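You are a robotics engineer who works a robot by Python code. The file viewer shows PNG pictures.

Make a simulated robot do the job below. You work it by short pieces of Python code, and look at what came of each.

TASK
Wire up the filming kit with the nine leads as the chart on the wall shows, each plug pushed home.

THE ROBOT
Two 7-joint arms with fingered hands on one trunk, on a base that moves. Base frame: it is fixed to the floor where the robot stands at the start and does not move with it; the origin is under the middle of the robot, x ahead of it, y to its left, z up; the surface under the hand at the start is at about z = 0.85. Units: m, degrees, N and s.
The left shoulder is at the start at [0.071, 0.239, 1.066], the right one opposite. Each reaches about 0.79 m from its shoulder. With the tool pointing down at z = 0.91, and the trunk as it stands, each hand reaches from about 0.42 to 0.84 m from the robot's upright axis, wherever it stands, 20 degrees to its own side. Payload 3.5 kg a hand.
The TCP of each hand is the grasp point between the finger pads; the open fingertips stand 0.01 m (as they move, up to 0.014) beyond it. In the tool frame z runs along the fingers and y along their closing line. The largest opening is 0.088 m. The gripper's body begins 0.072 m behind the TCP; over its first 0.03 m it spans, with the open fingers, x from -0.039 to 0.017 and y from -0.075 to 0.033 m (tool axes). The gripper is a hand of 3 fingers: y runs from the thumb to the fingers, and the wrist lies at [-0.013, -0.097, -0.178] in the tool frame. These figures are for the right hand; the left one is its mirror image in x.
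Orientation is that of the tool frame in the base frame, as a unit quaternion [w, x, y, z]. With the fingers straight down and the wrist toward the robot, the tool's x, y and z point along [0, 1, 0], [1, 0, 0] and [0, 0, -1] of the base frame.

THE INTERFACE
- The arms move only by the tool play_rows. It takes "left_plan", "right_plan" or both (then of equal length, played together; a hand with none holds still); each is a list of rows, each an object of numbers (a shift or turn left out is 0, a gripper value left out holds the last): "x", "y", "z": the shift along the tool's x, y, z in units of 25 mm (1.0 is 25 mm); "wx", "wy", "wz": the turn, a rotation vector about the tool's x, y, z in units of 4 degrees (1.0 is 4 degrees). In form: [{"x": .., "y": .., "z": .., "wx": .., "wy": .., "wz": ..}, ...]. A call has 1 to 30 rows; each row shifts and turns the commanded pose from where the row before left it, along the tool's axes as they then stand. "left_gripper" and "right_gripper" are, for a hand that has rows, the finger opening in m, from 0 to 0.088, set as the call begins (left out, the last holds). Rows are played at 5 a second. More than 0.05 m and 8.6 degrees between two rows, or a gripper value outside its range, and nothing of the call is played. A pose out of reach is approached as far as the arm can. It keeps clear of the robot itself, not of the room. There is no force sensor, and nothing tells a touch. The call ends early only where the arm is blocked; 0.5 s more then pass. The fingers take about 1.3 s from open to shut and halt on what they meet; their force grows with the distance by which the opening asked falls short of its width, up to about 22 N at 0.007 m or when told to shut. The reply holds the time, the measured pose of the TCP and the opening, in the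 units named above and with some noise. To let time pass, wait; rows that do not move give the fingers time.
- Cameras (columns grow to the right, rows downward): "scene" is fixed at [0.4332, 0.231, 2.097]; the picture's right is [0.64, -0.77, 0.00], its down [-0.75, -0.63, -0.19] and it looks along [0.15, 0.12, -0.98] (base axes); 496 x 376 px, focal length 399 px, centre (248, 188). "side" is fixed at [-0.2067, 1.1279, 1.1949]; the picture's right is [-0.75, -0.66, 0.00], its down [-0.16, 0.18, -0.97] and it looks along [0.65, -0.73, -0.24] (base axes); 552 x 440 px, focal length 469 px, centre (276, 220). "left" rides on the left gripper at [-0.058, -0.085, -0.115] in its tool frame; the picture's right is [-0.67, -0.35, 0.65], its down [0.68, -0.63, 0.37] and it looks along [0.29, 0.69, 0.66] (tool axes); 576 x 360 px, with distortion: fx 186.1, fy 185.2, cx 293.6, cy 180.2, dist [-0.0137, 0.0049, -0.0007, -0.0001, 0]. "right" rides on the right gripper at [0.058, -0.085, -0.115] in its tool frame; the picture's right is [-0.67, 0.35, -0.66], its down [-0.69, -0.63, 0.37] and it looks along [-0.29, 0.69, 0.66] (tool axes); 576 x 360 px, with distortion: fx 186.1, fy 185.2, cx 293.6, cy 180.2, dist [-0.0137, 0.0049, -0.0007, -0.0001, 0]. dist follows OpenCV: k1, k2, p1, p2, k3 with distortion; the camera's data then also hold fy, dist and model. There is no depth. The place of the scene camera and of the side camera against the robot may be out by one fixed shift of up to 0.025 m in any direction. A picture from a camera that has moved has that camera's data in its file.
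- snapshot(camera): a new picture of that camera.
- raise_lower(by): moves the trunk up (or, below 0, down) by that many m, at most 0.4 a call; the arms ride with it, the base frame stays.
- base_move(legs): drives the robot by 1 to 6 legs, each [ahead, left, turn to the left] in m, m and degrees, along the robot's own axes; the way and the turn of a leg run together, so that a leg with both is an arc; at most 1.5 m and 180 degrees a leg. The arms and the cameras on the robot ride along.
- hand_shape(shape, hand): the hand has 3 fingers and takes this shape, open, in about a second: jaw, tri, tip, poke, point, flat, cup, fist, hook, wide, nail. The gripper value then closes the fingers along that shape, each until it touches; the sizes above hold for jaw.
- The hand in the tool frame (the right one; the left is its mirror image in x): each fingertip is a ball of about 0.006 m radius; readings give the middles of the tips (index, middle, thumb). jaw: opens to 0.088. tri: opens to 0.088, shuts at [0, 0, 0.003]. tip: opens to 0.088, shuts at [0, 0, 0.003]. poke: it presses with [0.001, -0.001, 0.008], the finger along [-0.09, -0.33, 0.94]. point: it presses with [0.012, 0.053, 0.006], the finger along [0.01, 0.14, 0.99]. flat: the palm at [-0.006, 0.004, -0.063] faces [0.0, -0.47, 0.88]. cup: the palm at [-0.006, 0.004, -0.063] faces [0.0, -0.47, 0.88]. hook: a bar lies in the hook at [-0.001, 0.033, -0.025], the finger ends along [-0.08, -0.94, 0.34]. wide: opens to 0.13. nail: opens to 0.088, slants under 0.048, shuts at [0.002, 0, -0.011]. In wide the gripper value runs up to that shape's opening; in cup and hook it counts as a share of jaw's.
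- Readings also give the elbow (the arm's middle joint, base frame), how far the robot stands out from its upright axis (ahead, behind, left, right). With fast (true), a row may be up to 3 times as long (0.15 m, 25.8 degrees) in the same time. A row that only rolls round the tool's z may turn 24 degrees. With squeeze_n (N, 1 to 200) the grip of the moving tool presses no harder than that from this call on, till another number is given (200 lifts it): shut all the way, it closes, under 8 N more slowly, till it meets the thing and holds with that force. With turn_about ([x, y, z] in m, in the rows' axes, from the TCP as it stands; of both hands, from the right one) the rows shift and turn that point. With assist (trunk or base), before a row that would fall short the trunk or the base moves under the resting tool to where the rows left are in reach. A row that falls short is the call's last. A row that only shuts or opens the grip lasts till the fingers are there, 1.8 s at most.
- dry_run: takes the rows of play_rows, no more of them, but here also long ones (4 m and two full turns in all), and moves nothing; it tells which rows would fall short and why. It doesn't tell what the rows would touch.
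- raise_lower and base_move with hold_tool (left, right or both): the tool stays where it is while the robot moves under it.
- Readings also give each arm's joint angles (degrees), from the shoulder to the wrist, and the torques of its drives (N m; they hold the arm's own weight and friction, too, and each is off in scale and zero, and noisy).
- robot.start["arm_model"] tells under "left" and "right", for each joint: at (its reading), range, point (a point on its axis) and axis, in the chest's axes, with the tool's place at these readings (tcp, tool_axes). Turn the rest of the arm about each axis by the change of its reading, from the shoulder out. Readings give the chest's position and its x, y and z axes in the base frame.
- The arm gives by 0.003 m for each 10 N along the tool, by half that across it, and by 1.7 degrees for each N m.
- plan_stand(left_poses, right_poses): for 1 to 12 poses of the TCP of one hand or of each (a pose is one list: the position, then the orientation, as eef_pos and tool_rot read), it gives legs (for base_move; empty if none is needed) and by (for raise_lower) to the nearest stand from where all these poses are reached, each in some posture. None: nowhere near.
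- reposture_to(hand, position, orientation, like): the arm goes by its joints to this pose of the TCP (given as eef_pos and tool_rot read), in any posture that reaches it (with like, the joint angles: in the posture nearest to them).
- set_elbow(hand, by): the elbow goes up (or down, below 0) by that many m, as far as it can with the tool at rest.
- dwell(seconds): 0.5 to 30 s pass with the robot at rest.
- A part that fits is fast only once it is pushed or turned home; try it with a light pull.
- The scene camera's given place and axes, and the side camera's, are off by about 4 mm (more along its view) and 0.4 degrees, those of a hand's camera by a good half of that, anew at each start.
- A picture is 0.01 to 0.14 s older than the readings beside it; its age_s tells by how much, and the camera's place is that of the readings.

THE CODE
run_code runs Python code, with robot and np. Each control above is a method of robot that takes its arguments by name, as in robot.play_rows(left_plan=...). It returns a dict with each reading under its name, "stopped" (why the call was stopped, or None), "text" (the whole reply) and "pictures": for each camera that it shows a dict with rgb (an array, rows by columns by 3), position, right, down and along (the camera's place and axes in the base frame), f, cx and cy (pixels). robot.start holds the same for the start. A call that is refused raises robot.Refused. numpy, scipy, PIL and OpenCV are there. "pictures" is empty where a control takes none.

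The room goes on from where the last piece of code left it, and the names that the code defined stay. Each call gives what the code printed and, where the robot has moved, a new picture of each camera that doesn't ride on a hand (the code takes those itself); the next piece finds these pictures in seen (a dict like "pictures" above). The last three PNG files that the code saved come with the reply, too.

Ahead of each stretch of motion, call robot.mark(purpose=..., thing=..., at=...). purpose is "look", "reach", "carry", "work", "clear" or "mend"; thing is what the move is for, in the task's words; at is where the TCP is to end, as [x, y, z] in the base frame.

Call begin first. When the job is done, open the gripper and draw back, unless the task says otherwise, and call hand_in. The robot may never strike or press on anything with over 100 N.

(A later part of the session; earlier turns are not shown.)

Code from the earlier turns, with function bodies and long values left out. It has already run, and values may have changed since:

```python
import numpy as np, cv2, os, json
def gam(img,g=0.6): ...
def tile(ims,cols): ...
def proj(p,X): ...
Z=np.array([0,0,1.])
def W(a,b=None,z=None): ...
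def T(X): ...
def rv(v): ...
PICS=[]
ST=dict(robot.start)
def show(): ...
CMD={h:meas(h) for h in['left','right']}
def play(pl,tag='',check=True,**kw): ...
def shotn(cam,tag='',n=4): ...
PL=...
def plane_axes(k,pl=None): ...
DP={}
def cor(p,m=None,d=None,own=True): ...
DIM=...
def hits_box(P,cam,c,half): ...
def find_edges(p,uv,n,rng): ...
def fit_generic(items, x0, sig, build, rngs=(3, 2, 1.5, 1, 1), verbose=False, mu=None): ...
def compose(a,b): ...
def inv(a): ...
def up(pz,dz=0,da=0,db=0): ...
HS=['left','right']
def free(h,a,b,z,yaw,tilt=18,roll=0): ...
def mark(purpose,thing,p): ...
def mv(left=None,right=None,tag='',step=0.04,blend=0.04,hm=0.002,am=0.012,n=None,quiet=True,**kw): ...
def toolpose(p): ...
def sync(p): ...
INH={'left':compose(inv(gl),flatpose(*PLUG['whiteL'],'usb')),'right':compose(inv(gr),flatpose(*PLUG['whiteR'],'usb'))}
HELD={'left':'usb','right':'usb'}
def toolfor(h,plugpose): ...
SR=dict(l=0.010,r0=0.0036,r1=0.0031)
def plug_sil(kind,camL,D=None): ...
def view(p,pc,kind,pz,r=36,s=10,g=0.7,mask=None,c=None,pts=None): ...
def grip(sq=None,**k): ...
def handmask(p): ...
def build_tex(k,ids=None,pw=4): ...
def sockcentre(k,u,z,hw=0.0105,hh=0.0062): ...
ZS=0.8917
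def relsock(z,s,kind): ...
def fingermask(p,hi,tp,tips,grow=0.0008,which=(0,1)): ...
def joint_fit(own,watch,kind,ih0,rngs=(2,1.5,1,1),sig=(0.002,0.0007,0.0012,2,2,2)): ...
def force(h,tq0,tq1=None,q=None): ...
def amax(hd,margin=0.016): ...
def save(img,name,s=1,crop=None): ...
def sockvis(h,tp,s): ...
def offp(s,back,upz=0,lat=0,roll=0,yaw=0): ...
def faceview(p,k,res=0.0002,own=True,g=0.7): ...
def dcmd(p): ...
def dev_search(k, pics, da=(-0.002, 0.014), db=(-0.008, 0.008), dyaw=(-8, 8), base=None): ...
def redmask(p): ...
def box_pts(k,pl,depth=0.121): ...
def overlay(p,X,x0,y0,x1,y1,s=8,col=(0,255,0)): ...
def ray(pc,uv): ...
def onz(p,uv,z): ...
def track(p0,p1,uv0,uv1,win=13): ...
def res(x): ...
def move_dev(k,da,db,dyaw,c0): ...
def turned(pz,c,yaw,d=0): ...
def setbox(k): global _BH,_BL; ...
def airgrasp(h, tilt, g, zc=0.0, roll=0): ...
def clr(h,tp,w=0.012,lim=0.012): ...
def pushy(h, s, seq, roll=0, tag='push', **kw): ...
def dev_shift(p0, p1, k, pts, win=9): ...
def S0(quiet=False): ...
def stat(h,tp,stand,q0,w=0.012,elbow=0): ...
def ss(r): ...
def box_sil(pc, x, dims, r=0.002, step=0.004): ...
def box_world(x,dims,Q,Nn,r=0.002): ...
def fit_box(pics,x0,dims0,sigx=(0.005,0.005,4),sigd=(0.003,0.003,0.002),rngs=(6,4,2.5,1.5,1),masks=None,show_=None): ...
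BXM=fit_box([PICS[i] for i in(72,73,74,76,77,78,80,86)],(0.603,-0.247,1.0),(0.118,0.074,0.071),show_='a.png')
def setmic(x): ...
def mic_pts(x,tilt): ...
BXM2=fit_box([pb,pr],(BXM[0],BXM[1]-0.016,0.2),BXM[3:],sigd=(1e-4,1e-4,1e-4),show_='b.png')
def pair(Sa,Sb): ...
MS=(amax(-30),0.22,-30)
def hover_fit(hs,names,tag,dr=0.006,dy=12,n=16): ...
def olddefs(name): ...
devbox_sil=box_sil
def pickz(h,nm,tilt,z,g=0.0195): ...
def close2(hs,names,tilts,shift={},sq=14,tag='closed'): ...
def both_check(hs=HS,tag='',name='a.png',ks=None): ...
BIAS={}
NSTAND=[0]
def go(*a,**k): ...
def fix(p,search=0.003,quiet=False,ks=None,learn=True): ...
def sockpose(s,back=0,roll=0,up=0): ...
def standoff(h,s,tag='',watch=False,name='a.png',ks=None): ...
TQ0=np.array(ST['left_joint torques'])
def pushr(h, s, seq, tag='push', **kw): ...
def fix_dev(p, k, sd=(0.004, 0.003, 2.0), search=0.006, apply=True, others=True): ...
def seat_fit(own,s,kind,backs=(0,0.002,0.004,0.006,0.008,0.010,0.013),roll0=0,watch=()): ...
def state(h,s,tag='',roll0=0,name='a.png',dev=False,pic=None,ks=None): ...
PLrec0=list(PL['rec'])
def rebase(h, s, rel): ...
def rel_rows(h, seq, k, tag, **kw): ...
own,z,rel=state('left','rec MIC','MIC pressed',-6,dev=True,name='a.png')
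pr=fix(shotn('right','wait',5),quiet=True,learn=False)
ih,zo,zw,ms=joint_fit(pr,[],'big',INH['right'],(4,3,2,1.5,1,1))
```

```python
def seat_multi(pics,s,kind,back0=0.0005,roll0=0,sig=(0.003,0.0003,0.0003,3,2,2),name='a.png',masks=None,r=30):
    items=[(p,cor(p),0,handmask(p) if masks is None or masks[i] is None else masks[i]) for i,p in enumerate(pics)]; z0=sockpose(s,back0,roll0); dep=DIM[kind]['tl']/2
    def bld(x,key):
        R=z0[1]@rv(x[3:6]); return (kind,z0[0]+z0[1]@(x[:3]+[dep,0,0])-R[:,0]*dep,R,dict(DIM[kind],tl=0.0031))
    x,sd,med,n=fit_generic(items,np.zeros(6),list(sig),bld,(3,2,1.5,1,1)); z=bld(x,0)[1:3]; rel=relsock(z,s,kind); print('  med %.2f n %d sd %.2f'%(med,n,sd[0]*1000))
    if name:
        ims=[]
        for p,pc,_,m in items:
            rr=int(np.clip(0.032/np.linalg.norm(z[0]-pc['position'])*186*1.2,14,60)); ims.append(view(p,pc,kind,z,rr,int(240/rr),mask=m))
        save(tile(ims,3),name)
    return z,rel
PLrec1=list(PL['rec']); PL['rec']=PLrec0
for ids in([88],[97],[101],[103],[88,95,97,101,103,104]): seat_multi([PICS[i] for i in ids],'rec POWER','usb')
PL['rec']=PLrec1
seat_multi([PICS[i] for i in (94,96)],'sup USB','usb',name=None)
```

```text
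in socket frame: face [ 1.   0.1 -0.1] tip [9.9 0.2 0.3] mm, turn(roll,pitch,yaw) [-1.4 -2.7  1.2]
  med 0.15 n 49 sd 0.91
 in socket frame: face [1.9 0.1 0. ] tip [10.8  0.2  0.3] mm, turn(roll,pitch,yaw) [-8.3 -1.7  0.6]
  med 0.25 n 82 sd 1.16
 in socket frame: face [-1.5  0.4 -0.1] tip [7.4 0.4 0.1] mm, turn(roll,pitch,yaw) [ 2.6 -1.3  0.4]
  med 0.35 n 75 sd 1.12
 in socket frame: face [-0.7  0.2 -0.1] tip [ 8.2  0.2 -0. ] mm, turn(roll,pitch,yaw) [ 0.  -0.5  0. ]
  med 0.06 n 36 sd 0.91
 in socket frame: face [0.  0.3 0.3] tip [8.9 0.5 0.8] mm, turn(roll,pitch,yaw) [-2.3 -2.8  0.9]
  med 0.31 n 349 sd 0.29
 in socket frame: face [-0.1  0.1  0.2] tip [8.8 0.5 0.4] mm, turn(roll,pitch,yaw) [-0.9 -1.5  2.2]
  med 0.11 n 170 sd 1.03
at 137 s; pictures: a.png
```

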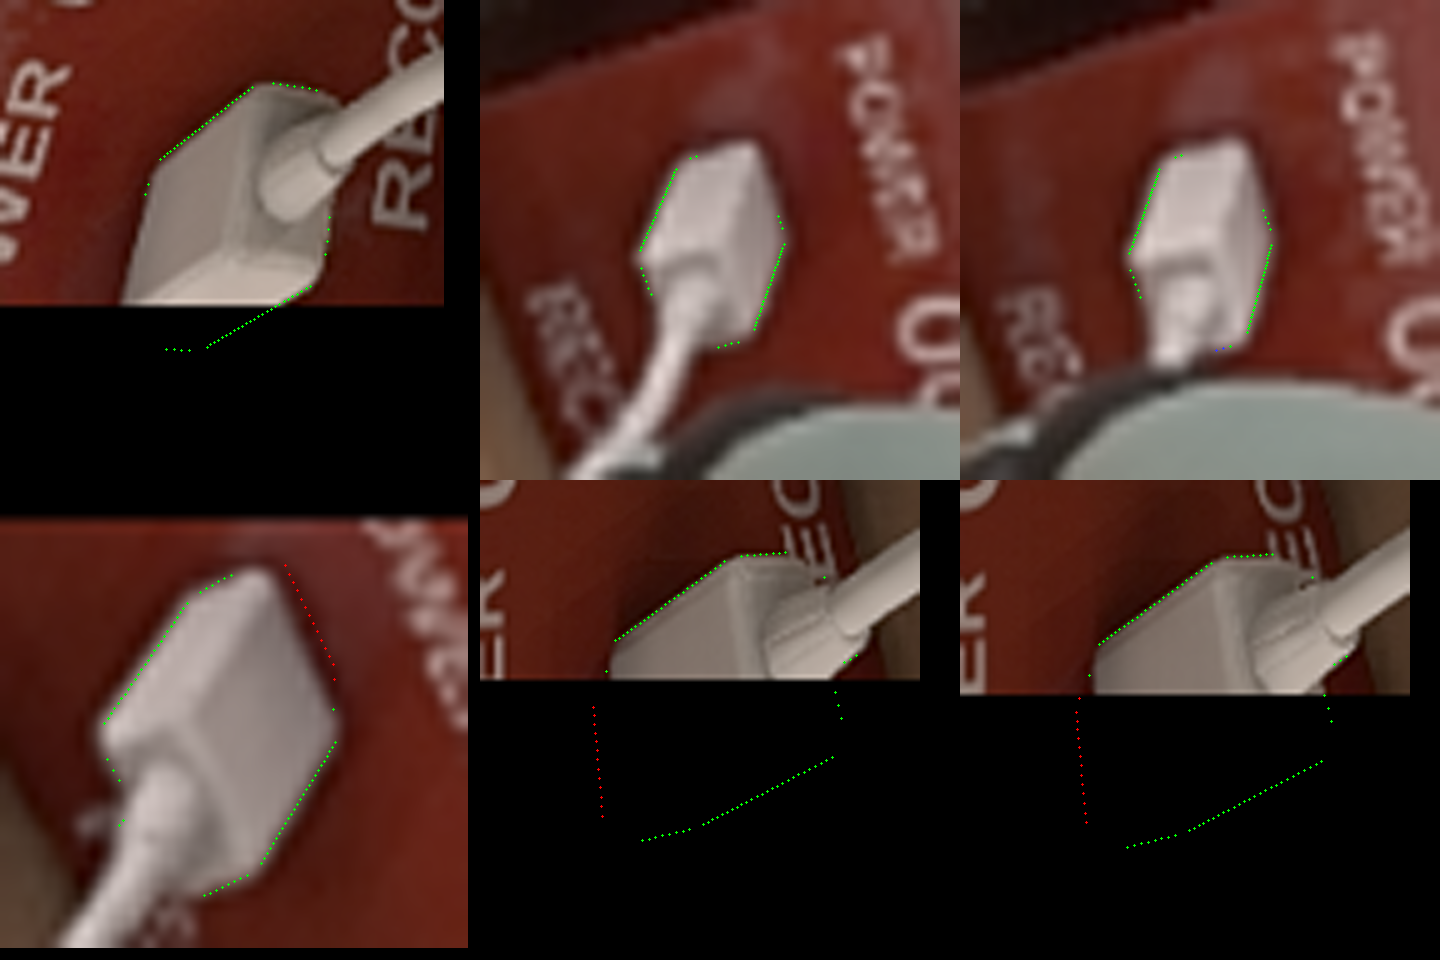

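```python
_plug_sil0=plug_sil
def plug_sil(kind,camL,D=None):
    D=D or DIM[kind]
    if not D.get('notip'): return _plug_sil0(kind,camL,D)
    cb=np.array([-D['L']/2,0,0]); hb=np.array([D['L'],D['Wd'],D['H']])/2; ex_=np.array([1.,0,0]); body=box_sil(cb,hb,0.0014,camL,0.001); sr=[]
    for t in np.arange(0.001,SR['l']-0.0005,0.001):
        p=np.array([-D['L']-t,0,0]); nn=np.cross(ex_,camL-p); nn/=np.linalg.norm(nn)
        for s in(-1,1): sr.append((p+s*nn*(D.get('sr',0.0033)),s*nn,ex_))
    ok=~hits_box(np.array([b[0] for b in body]),camL,np.array([-D['L']-0.02,0,0]),np.array([0.02,0.0036,0.0036])); oks=~hits_box(np.array([b[0] for b in sr]),camL,cb,hb+0.0006)
    al=[b for b,o in zip(body,ok) if o]+[b for b,o in zip(sr,oks) if o]
    return np.array([b[0] for b in al]),np.array([b[1] for b in al]),np.array([b[2] for b in al]),np.zeros(len(al),bool)
for k_ in list(DIM):
    if not k_.endswith('0'): DIM[k_+'0']=dict(DIM[k_],notip=1)
exec(olddefs('seat_multi')[-1][2].replace("dict(DIM[kind],tl=0.0031)","None").replace("    items=[","    kind=kind.rstrip('0')+'0'; items=["))
exec(olddefs('seat_fit')[-1][2].replace("    best=[]; tl=","    kind=kind.rstrip('0')+'0'; best=[]; tl="))
PL['rec']=PLrec0
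for ids in([88],[97],[101],[88,95,97,101,103,104]): seat_multi([PICS[i] for i in ids],'rec POWER','usb',name=None)
PL['rec']=PLrec1
seat_multi([PICS[109]],'rec POWER','usb',name='b.png'); seat_fit(PICS[109],'rec MIC','big',(0,0.002),-6)
seat_multi([PICS[i] for i in (94,96)],'sup USB','usb',name=None)
```

```text
in socket frame: face [ 1.   0.1 -0.1] tip [9.9 0.2 0.3] mm, turn(roll,pitch,yaw) [-1.4 -2.7  1.2]
  med 0.15 n 49 sd 0.91
 in socket frame: face [1.8 0.1 0. ] tip [10.7  0.2  0.3] mm, turn(roll,pitch,yaw) [-8.3 -1.7  0.6]
  med 0.25 n 82 sd 1.16
 in socket frame: face [ 0.8  0.1 -0. ] tip [9.7 0.3 0.3] mm, turn(roll,pitch,yaw) [ 2.4 -2.4  1.2]
  med 0.28 n 87 sd 0.76
 in socket frame: face [0.2 0.3 0.4] tip [9.1 0.5 0.8] mm, turn(roll,pitch,yaw) [-2.1 -3.   1. ]
  med 0.30 n 374 sd 0.27
 in socket frame: face [-0.5  0.3  0.1] tip [8.4 0.3 0.2] mm, turn(roll,pitch,yaw) [ 1.6 -0.6 -0. ]
  med 0.13 n 93 sd 0.25
 in socket frame: face [-0.1  0.1 -0. ] tip [29.9 -0.3  0.3] mm, turn(roll,pitch,yaw) [-3.8 -0.6 -0.9]
  score 0.336 med 0.11 n 49 sd 0.57
 in socket frame: face [-0.1  0.1  0.2] tip [8.8 0.5 0.4] mm, turn(roll,pitch,yaw) [-0.9 -1.5  2.2]
  med 0.11 n 170 sd 1.03
at 137 s; pictures: b.png
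```

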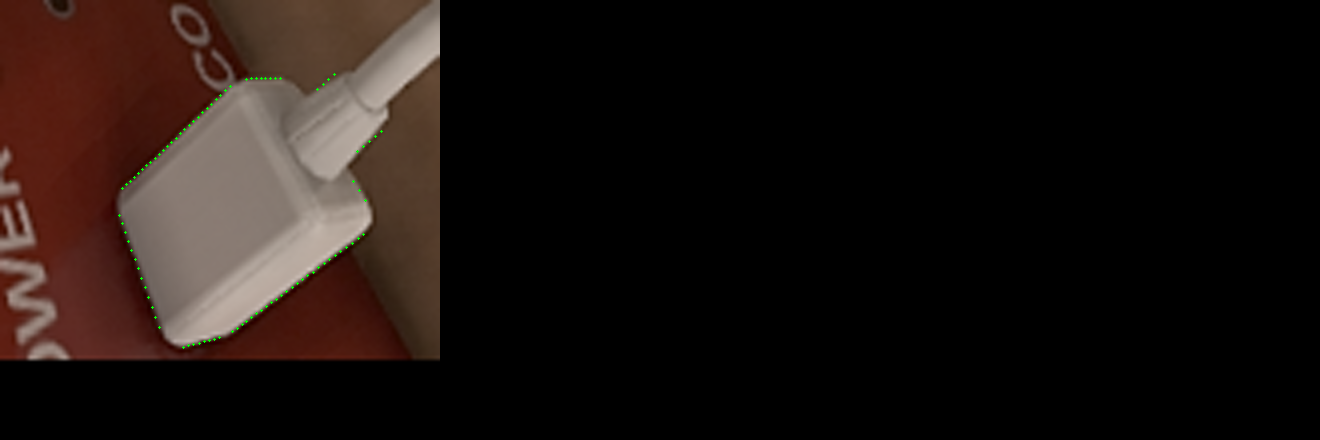

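```python
rel_rows('left',[(-4.5,-1.3,0.9),(-9,-2.7,1.8)],'rec','ease'); print(force('left',TQ0))
mark('clear','purple lead: let go at RECORDER MIC',CMD['left'][0]+Z*0.05)
grip(sq=14,left=0.021); HELD['left']=None
own=shotn('left','MIC released',6); fix_dev(own,'rec',sd=(0.0008,0.0008,0.3)); z,rel=seat_fit(own,'rec MIC','big',(0,0.002),-5); dcmd(own); sync(own); setbox('rec')
for p in PICS[:106]: p.setdefault('stale',set()).add('rec')
x_=fit_box([own],BXM2[:3],BXM[3:],sigd=(1e-4,1e-4,1e-4))
STEADY=free('left',BXM2[0]+0.034,BXM2[1]+0.024,0.924+0.012,0,0,-35)
s=S0(); wl=[up(CMD['left'],0.035,-0.012,0.004),free('left',0.67,-0.19,0.965,0,6,-25),up(STEADY,0.016,0,0.008)]
s.move(left=wl,tag='to top',w=0.021); s.go(*MS,hold=('left',))
grR=inv(INH['right'])
s.w['left']=0.004
s.move(left=[up(STEADY,0.006)],right=[compose(offp('mic OUT',0.12,0.04,0.06,-35,-25),grR),compose(offp('mic OUT',0.075,0,0,-45),grR)],tag='to OUT')
s.move(right=[compose(offp('mic OUT',0.036,0,0,-45),grR)],tag='standoff')
s.move(left=[STEADY],right=[compose(offp('mic OUT',-0.003,0,0,-45),grR)],tag='ins'); print(clr('left',STEADY,0.004,0.02))
print([sockvis('right',compose(offp('mic OUT',b,0,0,-45),grR),'mic OUT') for b in(0.1,0.075,0.05,0.036)],sockvis('left',STEADY,'mic OUT'))
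```

```text
ease left at [ 0.741  -0.1892  0.8933] err mm [-1. -3.  1.] deg [0.07 0.12 0.03] w 0.0092
[3.8 1.7 1.4]
left w 0.0205 [[-0.0042, 0.0159, 0.004], [0.0097, 0.0166, 0.0046], [-0.0005, -0.0172, 0.0028]]
 dev rec n 5 5 slide a,b mm [0.3 0.2] yaw 0.03 sd [0.6 0.5] 0.21 med 0.05 cam [0.4 1.7 0.3]
 in socket frame: face [-0.9  0.5  0.5] tip [29.1 -0.7 -0. ] mm, turn(roll,pitch,yaw) [-3.8  1.  -2.2]
  score 0.382 med 0.11 n 56 sd 0.54
 tool minus cmd [ 0.63 -0.48  0.92] [0.07 0.11 0.06]
 box [ 0.6018 -0.2604 -2.5743  0.1185  0.0749  0.0711] sd [0.09 0.33 0.27 0.09 0.1  0.07] med 0.11 111
to top | arms apart 56
   l lim 41(j5) q4 51 sv 0.058 hand 1 mid3/michead arm 38 wrist/lens q [ 99  56 -56  80 120 -39 -14] el [0.55 0.22 0.99]
base[  0.008   0.22  -30.     -0.075] | arms apart 31
   l lim 41(j5) q4 46 sv 0.046 hand 1 mid3/michead arm 61 elbow/table q [108  29 -55  46 123 -44 -25] el [0.51 0.2  0.99]
   r lim 19(j1) q4 88 sv 0.111 hand 155 idx3/table arm 78 elbow/rwall q [ 151   29  -92   88  132 -124  112] el [ 0.24 -0.12  1.19]
to OUT | arms apart 30
   l lim 41(j4) q4 43 sv 0.043 hand 4 thb/mic arm 62 elbow/table q [108  26 -54  43 123 -44 -27] el [0.51 0.19 0.99]
   r lim 21(j1) q4 81 sv 0.107 hand 23 idx3/table arm 16 elbow/rwall q [ 101   47  -48   81  119 -129  -31] el [ 0.21 -0.28  0.98]
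standoff | arms apart 56
   r lim 35(j6) q4 68 sv 0.093 hand 23 idx3/table arm 30 elbow/rwall q [ 104   39  -47   68  113 -128  -38] el [ 0.24 -0.26  0.99]
ins | arms apart 19
   l lim 41(j4) q4 43 sv 0.043 hand -2 thb/mic arm 58 elbow/table q [108  26 -54  43 123 -43 -28] el [0.51 0.19 0.98]
   r lim 38(j6) q4 50 sv 0.063 hand 2 mid2/mic arm 50 flange/michead q [ 108   31  -45   50  104 -123  -49] el [ 0.27 -0.22  1.  ]
[('idx', 'mic', 7.6), ('mid', 'mic', 7.6), ('thb', 'mic', -2.2), ('mid2', 'micstem', 9.2), ('mid3', 'micstem', 5.2), ('kn2', 'michead', 12.2), ('thb2', 'mic', 5.4)]
['333,287 d0.24 free22px', '325,276 d0.22 free9px', '315,262 d0.20 free0px', '310,254 d0.19 free0px'] 364,208 d0.18 free49px
at 140 s; pictures: scene, side
```

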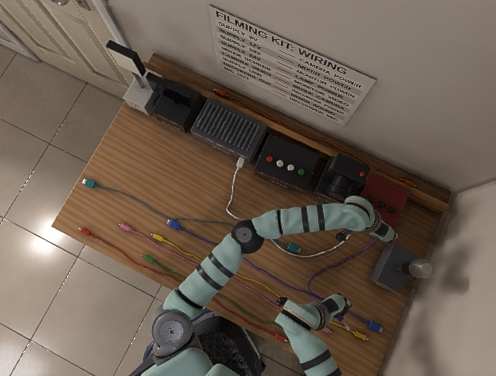

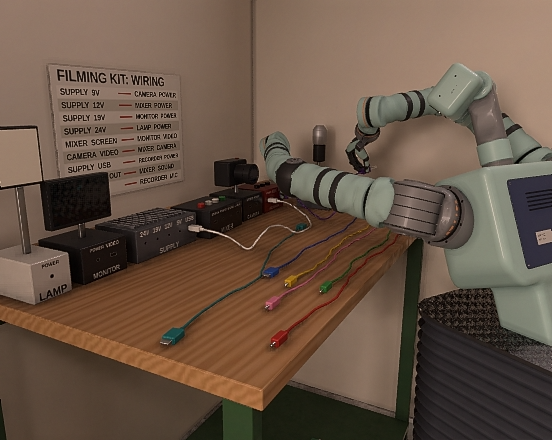

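```python
setmic([0.602,-0.2602,-2.7]); MS=(amax(-30),0.228,-30)
STEADY=free('left',0.602+0.034,-0.2602+0.023,0.924+0.012,0,0,-35)
wl=[up(CMD['left'],0.035,-0.012,0.004),up(STEADY,0.022,0.012,0.04)]
mark('reach','microphone: steady its base',STEADY[0])
mv(left=wl,tag='to top',quiet=False)
go(*MS,hold='left'); show()
BP=both_check(tag='at MS')
```

```text
check | arms apart 79
   l lim 39(j5) q4 51 sv 0.058 hand 3 idx3/mic arm 37 wrist/lens q [ 96  60 -53  82 125 -41 -16] el [0.55 0.24 0.99]
  to top left at [ 0.6477 -0.1998  0.9591] err mm [-0.3 -2.6  1.1] deg [ 0.08  0.13 -0.25] w 0.0213
legs [[-0.058, 0.107, 1.5]]
t 144.3 base [  0.007   0.232 -29.6  ] trunk [-0.071, 0.384] chest [0.0865 0.1886 0.9728] bow 22.3 out [0.797, 0.258, 0.335, 0.291]
left [ 0.6463 -0.2013  0.959 ] w 0.0213 elbow [0.5249 0.2288 0.9858] q [108.6, 33.4, -54.8, 50.3, 123.3, -45.0, -22.6]
right [ 0.482  -0.0074  1.0012] w 0.0096 elbow [ 0.2351 -0.1148  1.1826] q [152.6, 29.5, -91.7, 88.0, 133.0, -125.1, 112.3]
 fix 112 left at MS {'rec': 3} med 0.05 max 0.05 [ 0.3  1.2 -0.5] [0.01 0.01 0.01] sd 1.04
 tool minus cmd [ 0.45  0.53 -0.51] [ 0.05 -0.03  0.09]
 fix 113 right at MS {'cam': 20, 'rec': 13} med 0.15 max 0.88 [-1.7  1.2  0.9] [ 0.07 -0.04 -0.15] sd 0.48
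 tool minus cmd [-0.    0.97  0.22] [ 0.06 -0.09 -0.09]
 joint right in hand [-0.0202  0.0001  0.0082] rot [-0.2 -0.8 -0.6] cams differ [0. 0. 0.] med 0.13 44 sd [0.45 0.55 0.63] [1.8 1.4 1.2] tips [[-26.2, 10.1, -2.3], [-11.8, 11.0, 2.6], [-20.0, -13.2, 0.4]]
at 144 s; pictures: scene, side, a.png
```

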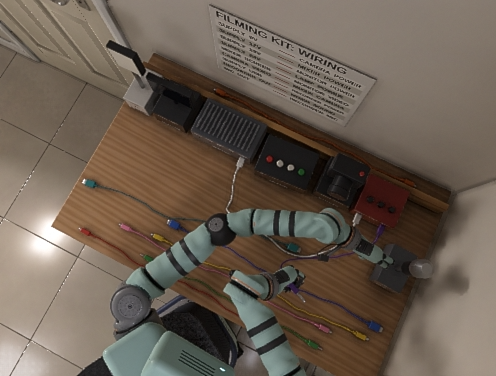

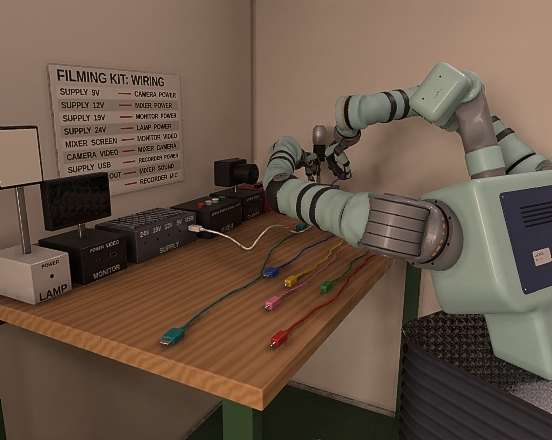

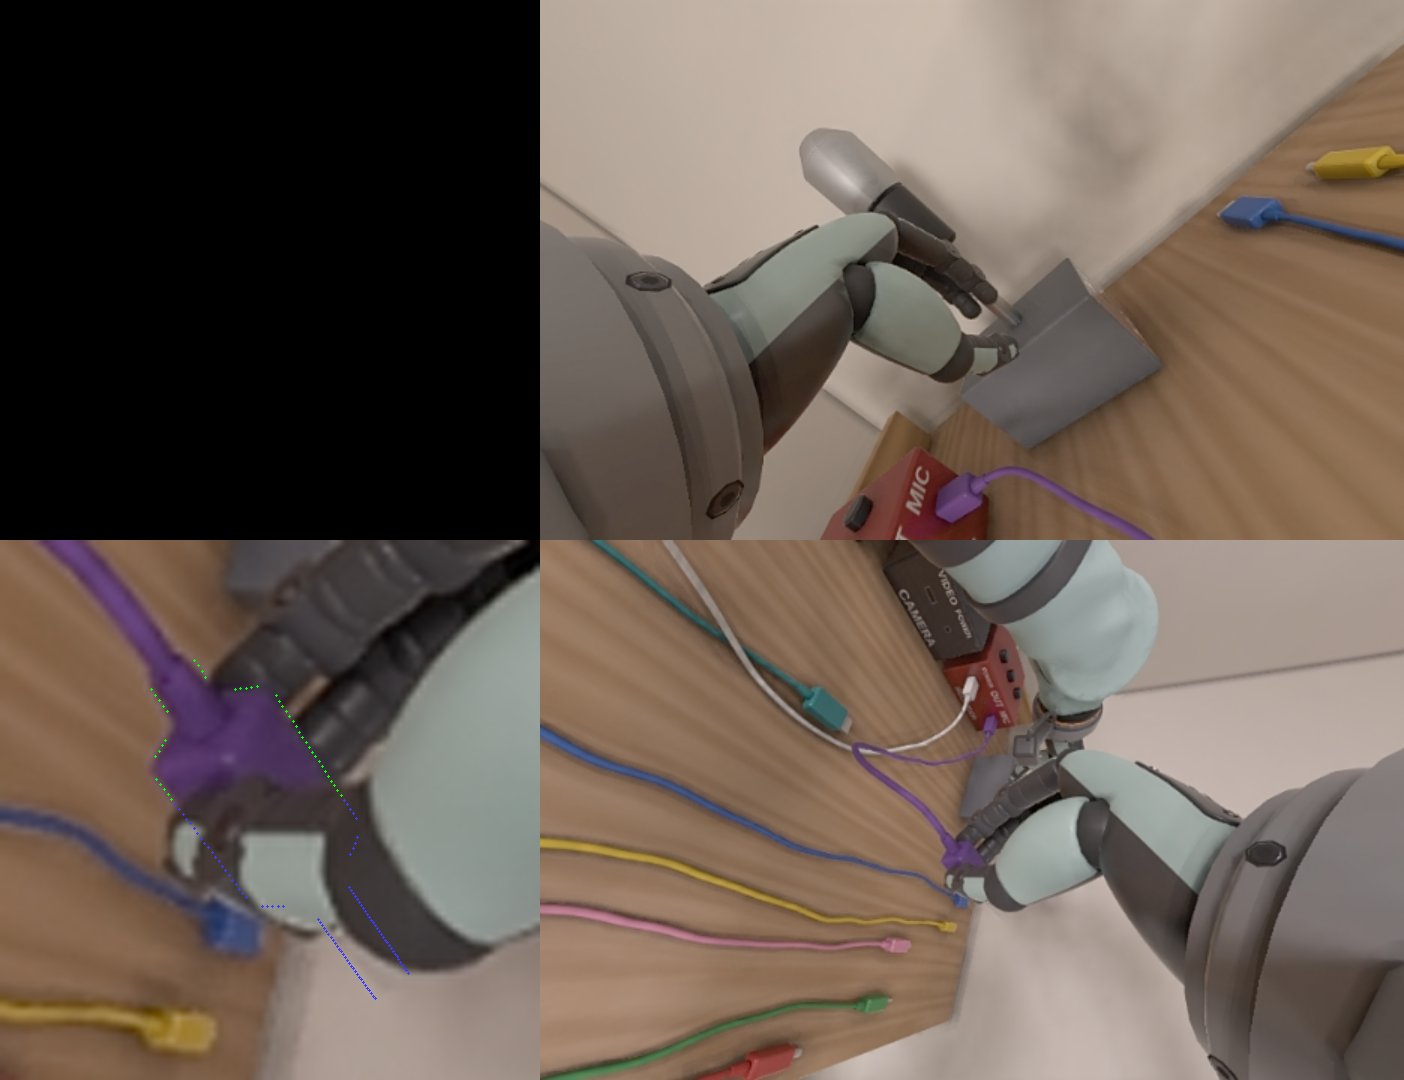

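```python
for h in HS: sync(BP[h])
RO=-45
mark('carry','purple lead: plug to MIC OUT',toolfor('right',offp('mic OUT',0.036,0,0,RO))[0])
wr=[toolfor('right',offp('mic OUT',0.12,0.045,0.065,-35,-28)),toolfor('right',offp('mic OUT',0.078,0,0,RO))]
mv(left=[up(STEADY,0.014,0.002,0.012),up(STEADY,0.006)],right=wr,tag='to OUT',quiet=False,left_gripper=0.004)
pl_=fix(shotn('left','over mic',6)); pr=fix(shotn('right','OUT 78',8)); dcmd(pl_); dcmd(pr)
ih,zo,zw,ms=joint_fit(pr,[],'big',INH['right'],(4,3,2,1.5,1,1))
save(np.vstack([cv2.resize(gam(pl_),None,fx=2,fy=2),cv2.resize(gam(pr),None,fx=2,fy=2)]),'b.png')
```

```text
check | arms apart 37
   l lim 37(j4) q4 39 sv 0.040 hand -1 thb/mic arm 55 wrist/lens q [110  25 -53  39 124 -45 -29] el [0.5  0.2  0.99]
   r lim 19(j1) q4 81 sv 0.106 hand 24 idx3/table arm 20 elbow/rwall q [ 101   47  -46   81  122 -134  -29] el [ 0.21 -0.27  0.98]
Traceback (most recent call last):
  File "code134", line 6, in <module>
    mv(left=[up(STEADY,0.014,0.002,0.012),up(STEADY,0.006)],right=wr,tag='to OUT',quiet=False,left_gripper=0.004)
    ~~^^^^^^^^^^^^^^^^^^^^^^^^^^^^^^^^^^^^^^^^^^^^^^^^^^^^^^^^^^^^^^^^^^^^^^^^^^^^^^^^^^^^^^^^^^^^^^^^^^^^^^^^^^^
  File "code31", line 12, in mv
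    safe(left,right,w,hm,am,blend,quiet)
    ~~~~^^^^^^^^^^^^^^^^^^^^^^^^^^^^^^^^
  File "code31", line 8, in safe
    if wp and(rec[h]['e']>0.002 or rec[h]['c'][0]<hm or rec[h]['ca'][0]<am): raise RuntimeError('unsafe '+h+str(rec[h]))
                                                                             ^^^^^^^^^^^^^^^^^^^^^^^^^^^^^^^^^^^^^^^^^^^
RuntimeError: unsafe left{'e': np.float64(6.01009869372435e-05), 'm': np.float64(37.0796792657651), 'q4': np.float64(39.0796792657651), 'c': (np.float64(-0.0012073808896482406), 'thb', 'mic'), 'ca': (np.float64(0.05546481024571498), 'wrist', 'lens'), 'sv': np.float64(0.03951401752363873), 'j': np.int64(4)}
at 144 s; pictures: none, as the robot has not moved
```

```python
mv(left=[up(STEADY,0.018,0.002,0.012),up(STEADY,0.008)],right=wr,tag='to OUT',quiet=False,left_gripper=0.006)
pl_=fix(shotn('left','over mic',6)); pr=fix(shotn('right','OUT 78',8)); dcmd(pl_); dcmd(pr)
ih,zo,zw,ms=joint_fit(pr,[],'big',INH['right'],(4,3,2,1.5,1,1))
save(np.vstack([cv2.resize(gam(pl_),None,fx=2,fy=2),cv2.resize(gam(pr),None,fx=2,fy=2)]),'b.png')
```

```text
check | arms apart 37
   l lim 37(j4) q4 39 sv 0.039 hand 4 mid3/micstem arm 56 wrist/lens q [110  25 -53  39 125 -45 -29] el [0.5  0.2  0.99]
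   r lim 19(j1) q4 81 sv 0.106 hand 24 idx3/table arm 20 elbow/rwall q [ 101   47  -46   81  122 -134  -29] el [ 0.21 -0.27  0.98]
  to OUT left at [ 0.6345 -0.2379  0.944 ] err mm [-1.5 -0.7 -0. ] deg [0.07 0.02 0.14] w 0.0053
  to OUT right at [ 0.5038 -0.2551  0.8911] err mm [ 1.4 -0.7 -2.6] deg [ 0.12 -0.06 -0.16] w 0.0095
 fix 114 no labels seen
 fix 115 right OUT 78 {'rec': 1} med 0.05 max 0.05 [-0.5  0.2  1.6] [ 0.02 -0.07 -0.04] sd 0.88
 tool minus cmd [-0.77 -1.8   0.76] [0.07 0.   0.16]
 tool minus cmd [ 2.15 -2.68  0.52] [ 0.08 -0.16 -0.18]
 joint right in hand [-0.0197  0.0003  0.0087] rot [-0.7  0.6 -1.7] cams differ [0. 0. 0.] med 0.15 46 sd [0.43 0.54 0.62] [1.8 1.4 1.2] tips [[-26.7, 9.6, -2.9], [-11.0, 10.1, 3.0], [-21.0, -13.3, 0.7]]
at 149 s; pictures: scene, side, b.png
```

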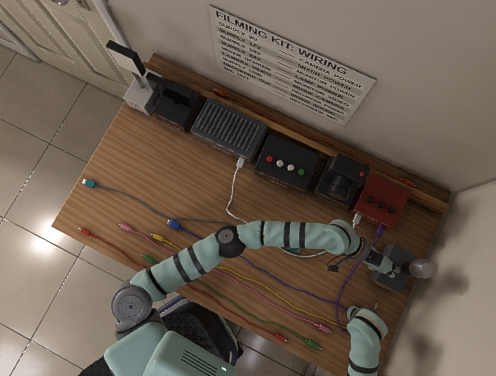

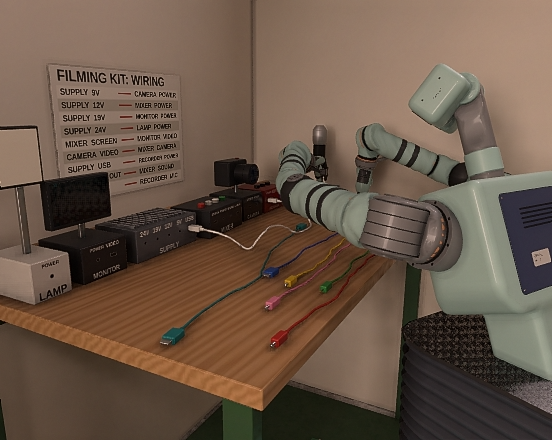

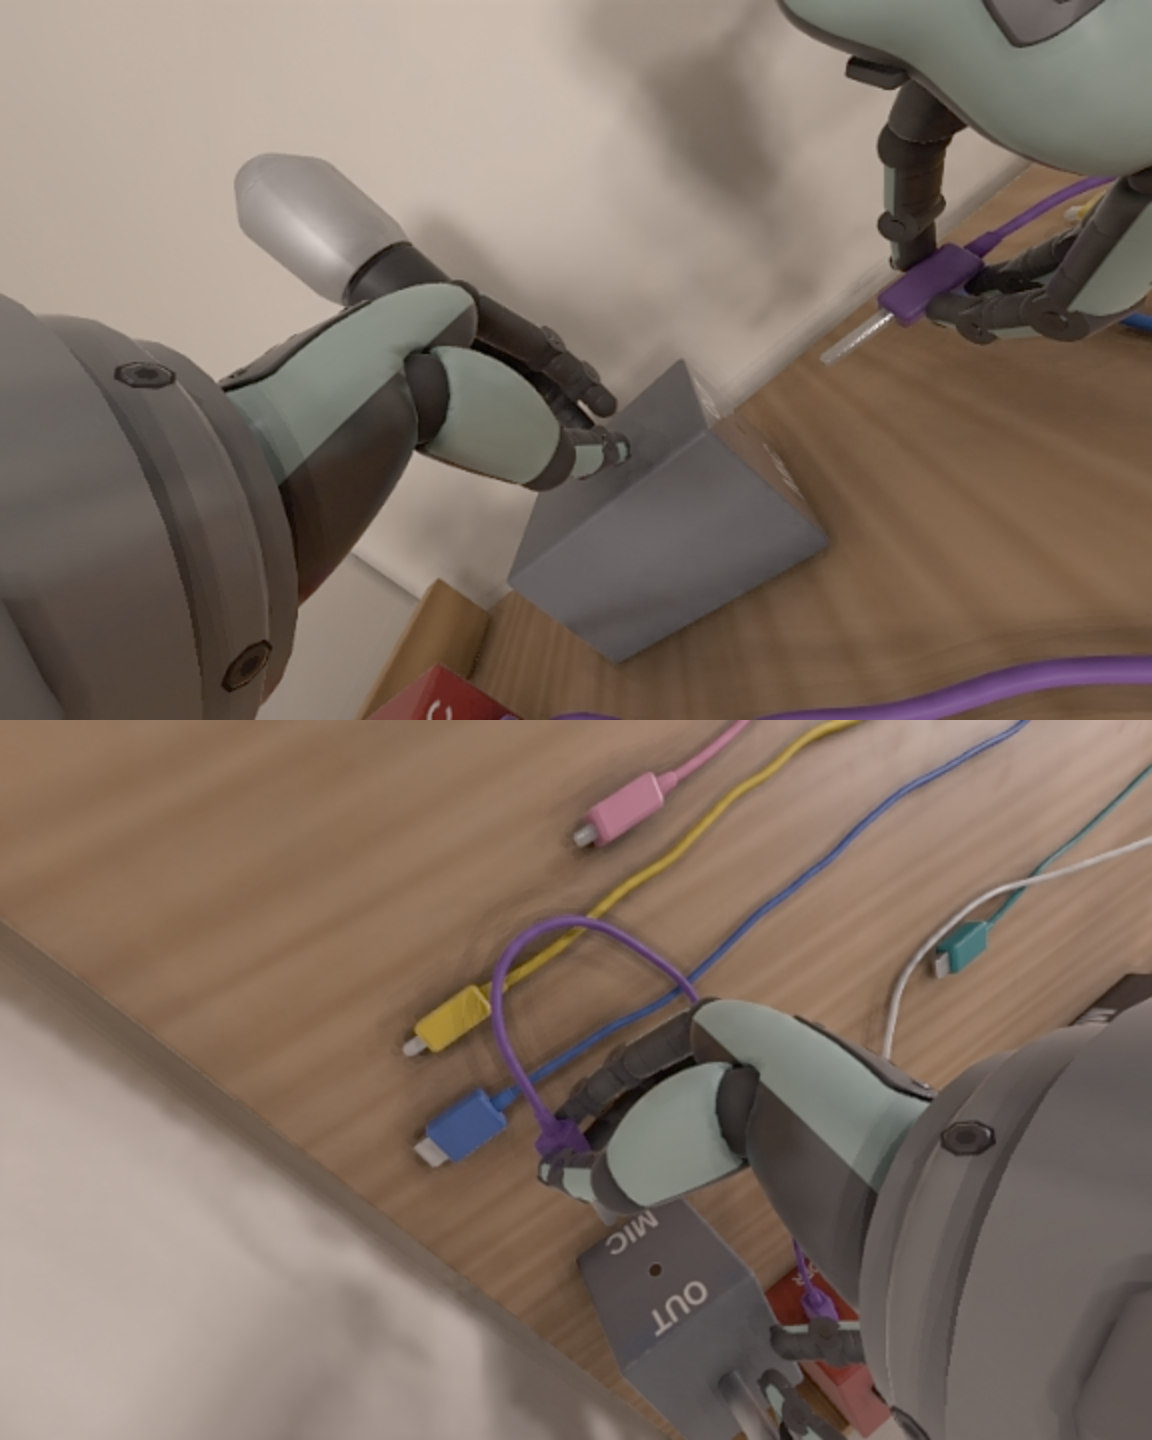

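```python
def fix_box(p,x,dims,mask=None,pts=None,rngs=(4,3,2,1.2,1),sd=0.001):
    key=p.setdefault('stand',(NSTAND[0],p['cam'])); mu=np.r_[BIAS.get(key,(np.zeros(3),))[0],0,0,0]; sig=np.array([sd,sd,sd*0.7]+[0.08]*3); d=mu.copy()
    for rg in rngs:
        pc=cor(p,d=d); Q,Nn,E=devbox_sil(pc,x,dims,step=0.002); X,R=box_world(x,dims,Q,Nn); uv=proj(pc,X); e=proj(pc,X+E@R.T*0.001)-uv; n=np.stack([-e[:,1],e[:,0]],1); n/=np.linalg.norm(n,axis=1)[:,None]
        ok=(uv[:,0]>4)&(uv[:,1]>4)&(uv[:,0]<572)&(uv[:,1]<356); ui=np.clip(uv.astype(int),0,[575,359]); ok&=handmask(p)[ui[:,1],ui[:,0]]==0
        if mask is not None: ok&=mask[ui[:,1],ui[:,0]]==0
        off,g=find_edges(p,uv[ok],n[ok],rg); gd=g>0.05; Xs=X[ok][gd]; t=(uv[ok]+n[ok]*off[:,None])[gd]; ns=n[ok][gd]; w0=np.minimum(g[gd]/0.2,1)*np.where(Q[ok][gd][:,2]==-1,0.4,1)
        def f(d):
            pc=cor(p,d=d); r=((proj(pc,Xs)-t)*ns).sum(1)*w0/0.6
            return r if pts is None else np.r_[r,(proj(pc,pts[0])-pts[1]).ravel()/0.08]
        for it in range(3):
            r=f(d); J=np.array([(f(d+np.eye(6)[a]*sig[a]*1e-2)-r)/(sig[a]*1e-2) for a in range(6)]).T; w=1/(1+(r/(0.7*rg))**2); w[len(Xs):]=1; Hs=J.T@(J*w[:,None])+np.diag(1/sig**2); d=d-np.linalg.solve(Hs,J.T@(w*r)+(d-mu)/sig**2)
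    DP[p['id']]=d; print(' boxfix',p['id'],'n',len(Xs),'med %.2f'%(np.median(np.abs(f(d)))*0.6),np.round(T(d[:3])*1000,1),np.round(d[3:],2),'sd',np.round(np.sqrt(np.diag(np.linalg.inv(Hs)))[:3]*1000,2)); return Xs
XM=np.array([0.602,-0.2602,-2.7]); DM=np.array([0.1186,0.075,0.0713])
X1=fix_box(pl_,XM,DM); X2=fix_box(pr,XM,DM); dcmd(pl_); dcmd(pr)
build_tex('mic',[pr['id']]); print(sockcentre('mic',0,ZS,0.006,0.006))
save(tile([overlay(pl_,X1,240,165,430,345,4),overlay(pr,X2,275,225,415,360,5),faceview(pr,'mic',0.00015)],2),'a.png')
```

```text
boxfix 114 n 181 med 0.11 [-0.1  2.6 -0.9] [0.04 0.04 0.  ] sd [0.32 0.26 0.27]
 boxfix 115 n 143 med 0.17 [ 2.5  0.2 -0.1] [-0.   -0.03  0.01] sd [0.44 0.29 0.32]
 tool minus cmd [-1.1  -0.14 -0.11] [0.11 0.03 0.16]
 tool minus cmd [ 5.05 -2.58 -1.21] [ 0.08 -0.11 -0.14]
(np.float64(-5.200822753360923e-05), np.float64(0.8915239962968157), np.float32(0.9793281))
at 149 s; pictures: a.png
```

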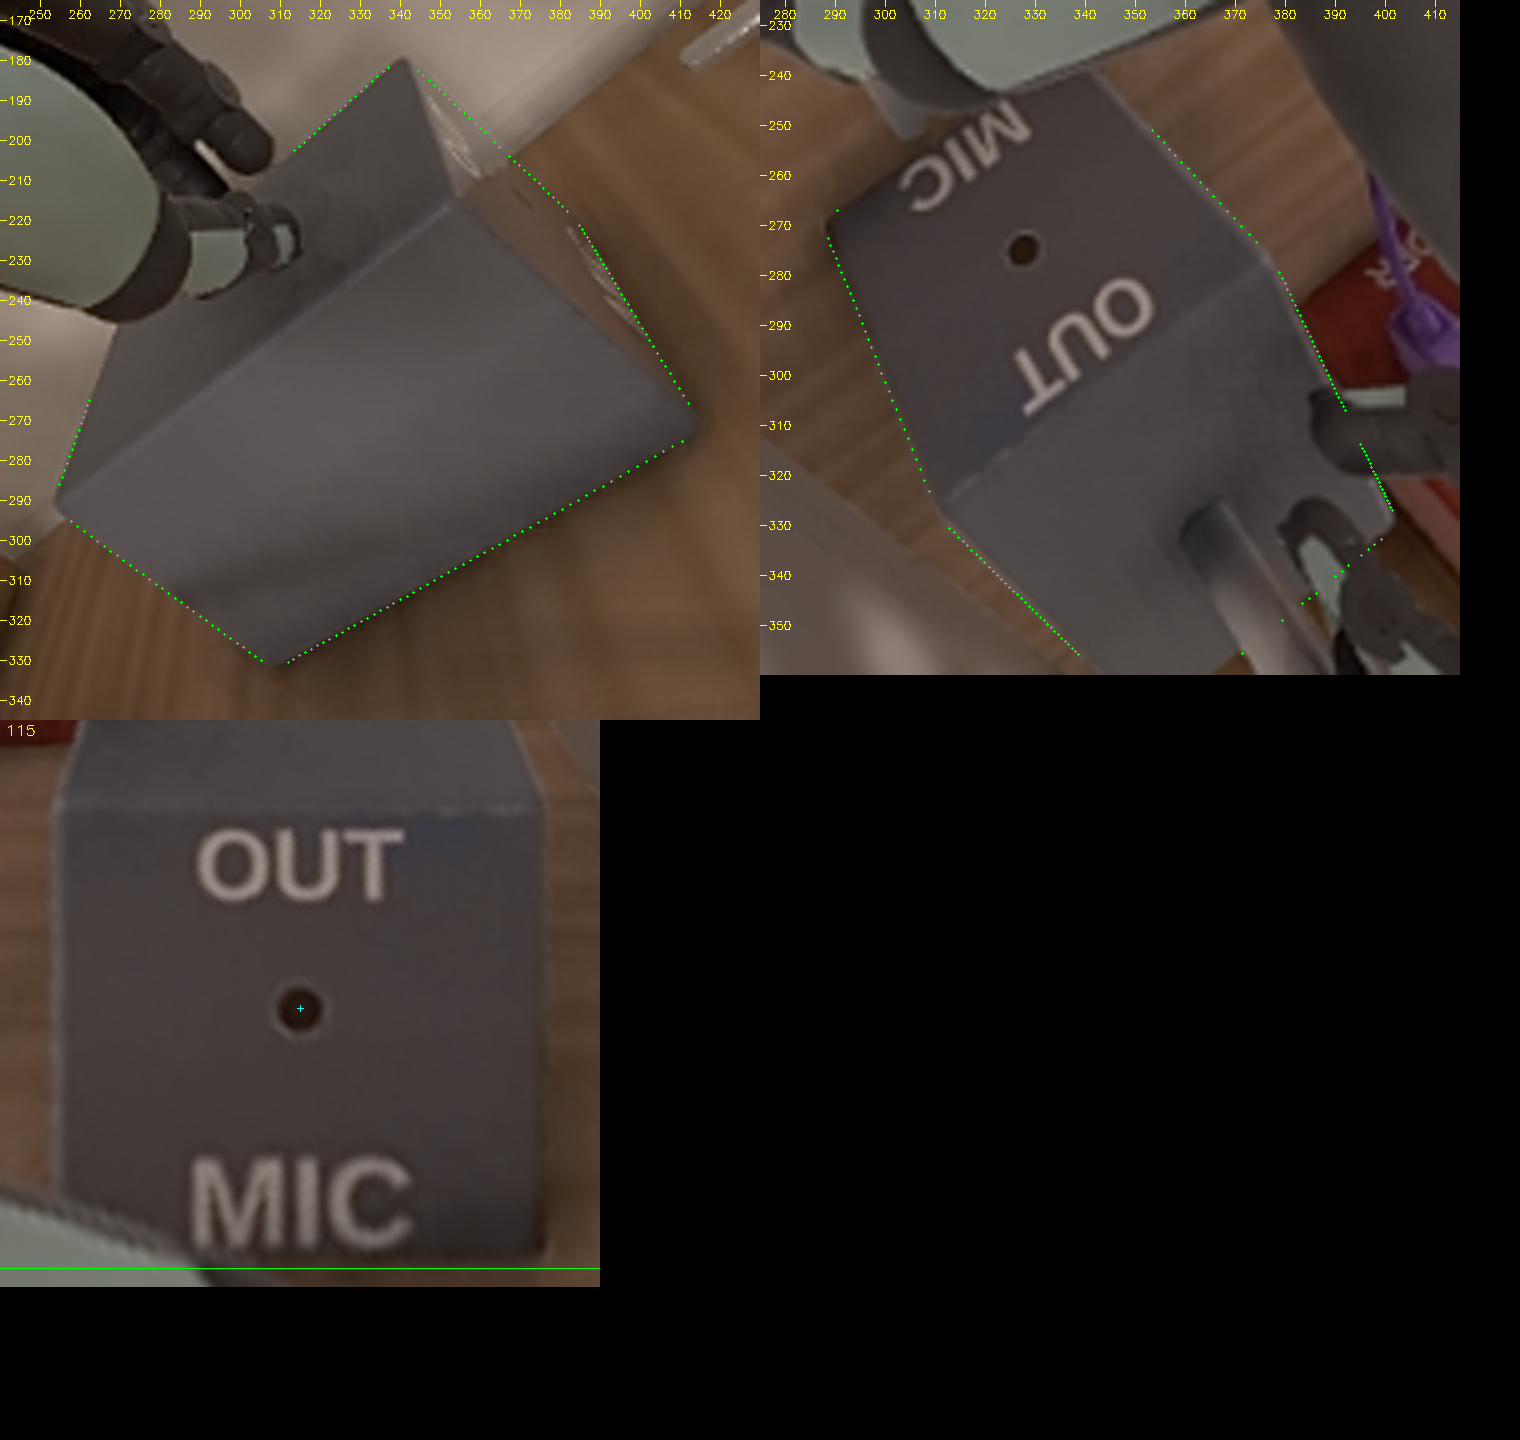

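```python
ih,zo,zw,ms=joint_fit(pr,[pl_],'big',INH['right'],(5,4,3,2,1.5,1,1)); relsock(zo,'mic OUT','big'); relsock(zw,'mic OUT','big')
save(tile([view(pr,cor(pr),'big',zo,45,8,mask=ms[0]),view(pl_,cor(pl_),'big',zw,60,6,mask=ms[1],c=proj(cor(pl_),zw[0])[0])],2),'b.png')
tp=toolpose(pl_); print('left tips',[np.round(T(tp[0]+tp[1]@np.array(t)),4) for t in ST['left_fingertips']])
```

```text
joint right in hand [-0.0189 -0.0006  0.0078] rot [-2.9  1.6 -1.4] cams differ [-1.1  0.1 -0.1] med 0.15 176 sd [0.22 0.3  0.38] [1.  0.6 0.2] tips [[-25.6, 10.8, -3.6], [-10.0, 11.0, 2.6], [-20.1, -12.2, -0.7]]
 in socket frame: face [-74.2  -2.9  -0.6] tip [-44.2  -4.1  -0.6] mm, turn(roll,pitch,yaw) [-47.8   0.9  -2.2]
 in socket frame: face [-75.4  -2.8  -0.8] tip [-45.4  -4.   -0.7] mm, turn(roll,pitch,yaw) [-47.8   0.9  -2.2]
left tips [array([ 0.6296, -0.247 ,  0.9463]), array([ 0.6435, -0.2475,  0.9461]), array([ 0.6348, -0.2311,  0.936 ])]
at 149 s; pictures: b.png
```

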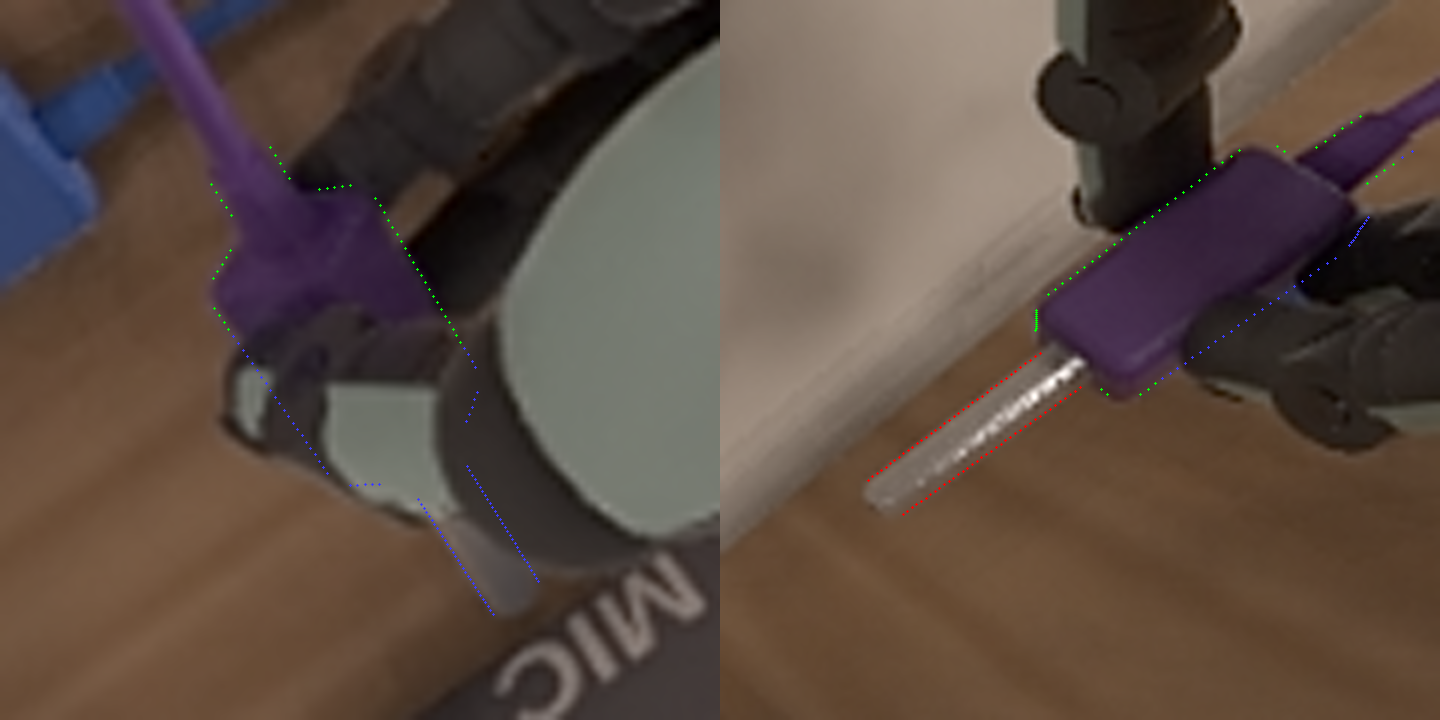

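```python
INH['right']=ih; sync(pl_); sync(pr); TQL=np.array(ST['left_joint torques']); RO=-46
mark('work','purple lead: push plug home in MIC OUT, steadying the microphone',toolfor('right',offp('mic OUT',0,0,0,RO))[0])
cl=CMD['left']
play({'right':[toolfor('right',offp('mic OUT',b,0,0,RO)) for b in(0.066,0.054,0.044,0.038,0.0352)],'left':[up(cl,dz,0,db) for dz,db in((-0.003,-0.001),(-0.006,-0.0015),(-0.009,-0.0015),(-0.012,-0.0015),(-0.0135,-0.0015))]},'approach',left_gripper=0.0)
print('left force',force('left',TQL),ST['left_fingertips']); TQ0=np.array(ST['right_joint torques'])
def mic_look(tag,name='a.png',seat=False):
    pl_=shotn('left',tag,6); pr=shotn('right',tag,8); fix(pr,ks=['mic'],learn=False,search=0.004); dcmd(pr)
    m=fingermask(pl_,'right',toolpose(pr),pr['st']['right_fingertips']); fix_box(pl_,XM,DM,mask=m); dcmd(pl_)
    kind='big0' if seat else 'big'
    ih,zo,zw,ms=joint_fit(pr,[pl_],kind,INH['right'],(5,4,3,2,1.5,1,1),sig=(0.003,0.001,0.0012,2,2,2)); relsock(zo,'mic OUT','big'); relsock(zw,'mic OUT','big'); sp=sockpose('mic OUT')[0]
    save(tile([view(pr,cor(pr),kind,zo,45,8,mask=ms[0],pts=[sp],c=proj(cor(pr),zo[0])[0]),view(pl_,cor(pl_),kind,zw,60,6,mask=ms[1],c=proj(cor(pl_),zw[0])[0],pts=[sp])],2),name); return pl_,pr,ih,zo,zw
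BIAS[(NSTAND[0],'right')]=(W(0.0012,0.0004,0.0),np.eye(3)*0.0008**2); BIAS[(NSTAND[0],'left')]=(DP[pl_['id']][:3].copy(),np.eye(3)*0.0006**2)
pl_,pr,ih,zo,zw=mic_look('OUT 35')
```

```text
approach right at [ 0.5437 -0.2557  0.894 ] err mm [-2.8  1.   0.8] deg [-0.17 -0.09  0.47] w 0.0095
  approach left at [ 0.635  -0.2385  0.9324] err mm [0.1 0.4 2. ] deg [-0.04 -0.01 -0.02] w 0.0001
left force [ 1.  -1.7 -3.4] [[-0.0012, 0.0068, 0.0036], [0.0081, 0.0009, 0.0031], [0.0012, -0.0012, 0.0015]]
 fix 117 right OUT 35 {'mic': 2} med 0.00 max 0.01 [ 1.   0.7 -0.3] [0.   0.01 0.  ] sd 0.95
 tool minus cmd [-0.79  0.71  0.87] [-0.05 -0.03  0.27]
 boxfix 116 n 180 med 0.09 [ 1.3  1.3 -1. ] [-0.01 -0.01  0.02] sd [0.29 0.24 0.26]
 tool minus cmd [0.95 0.92 1.29] [-0.14  0.06 -0.08]
 joint right in hand [-0.0194 -0.0011  0.0077] rot [-0.9 -1.  -1.9] cams differ [-0.4 -0.  -0. ] med 0.28 165 sd [0.21 0.32 0.39] [1.4 0.5 0.2] tips [[-26.5, 10.5, -3.1], [-10.8, 11.2, 2.8], [-20.2, -12.4, -0.7]]
 in socket frame: face [-35.5   0.5   1.4] tip [-5.6  0.4  2.5] mm, turn(roll,pitch,yaw) [-46.9  -1.9  -1.2]
 in socket frame: face [-36.    0.5   1.3] tip [-6.   0.3  2.4] mm, turn(roll,pitch,yaw) [-46.9  -1.9  -1.2]
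at 151 s; pictures: scene, side, a.png
```

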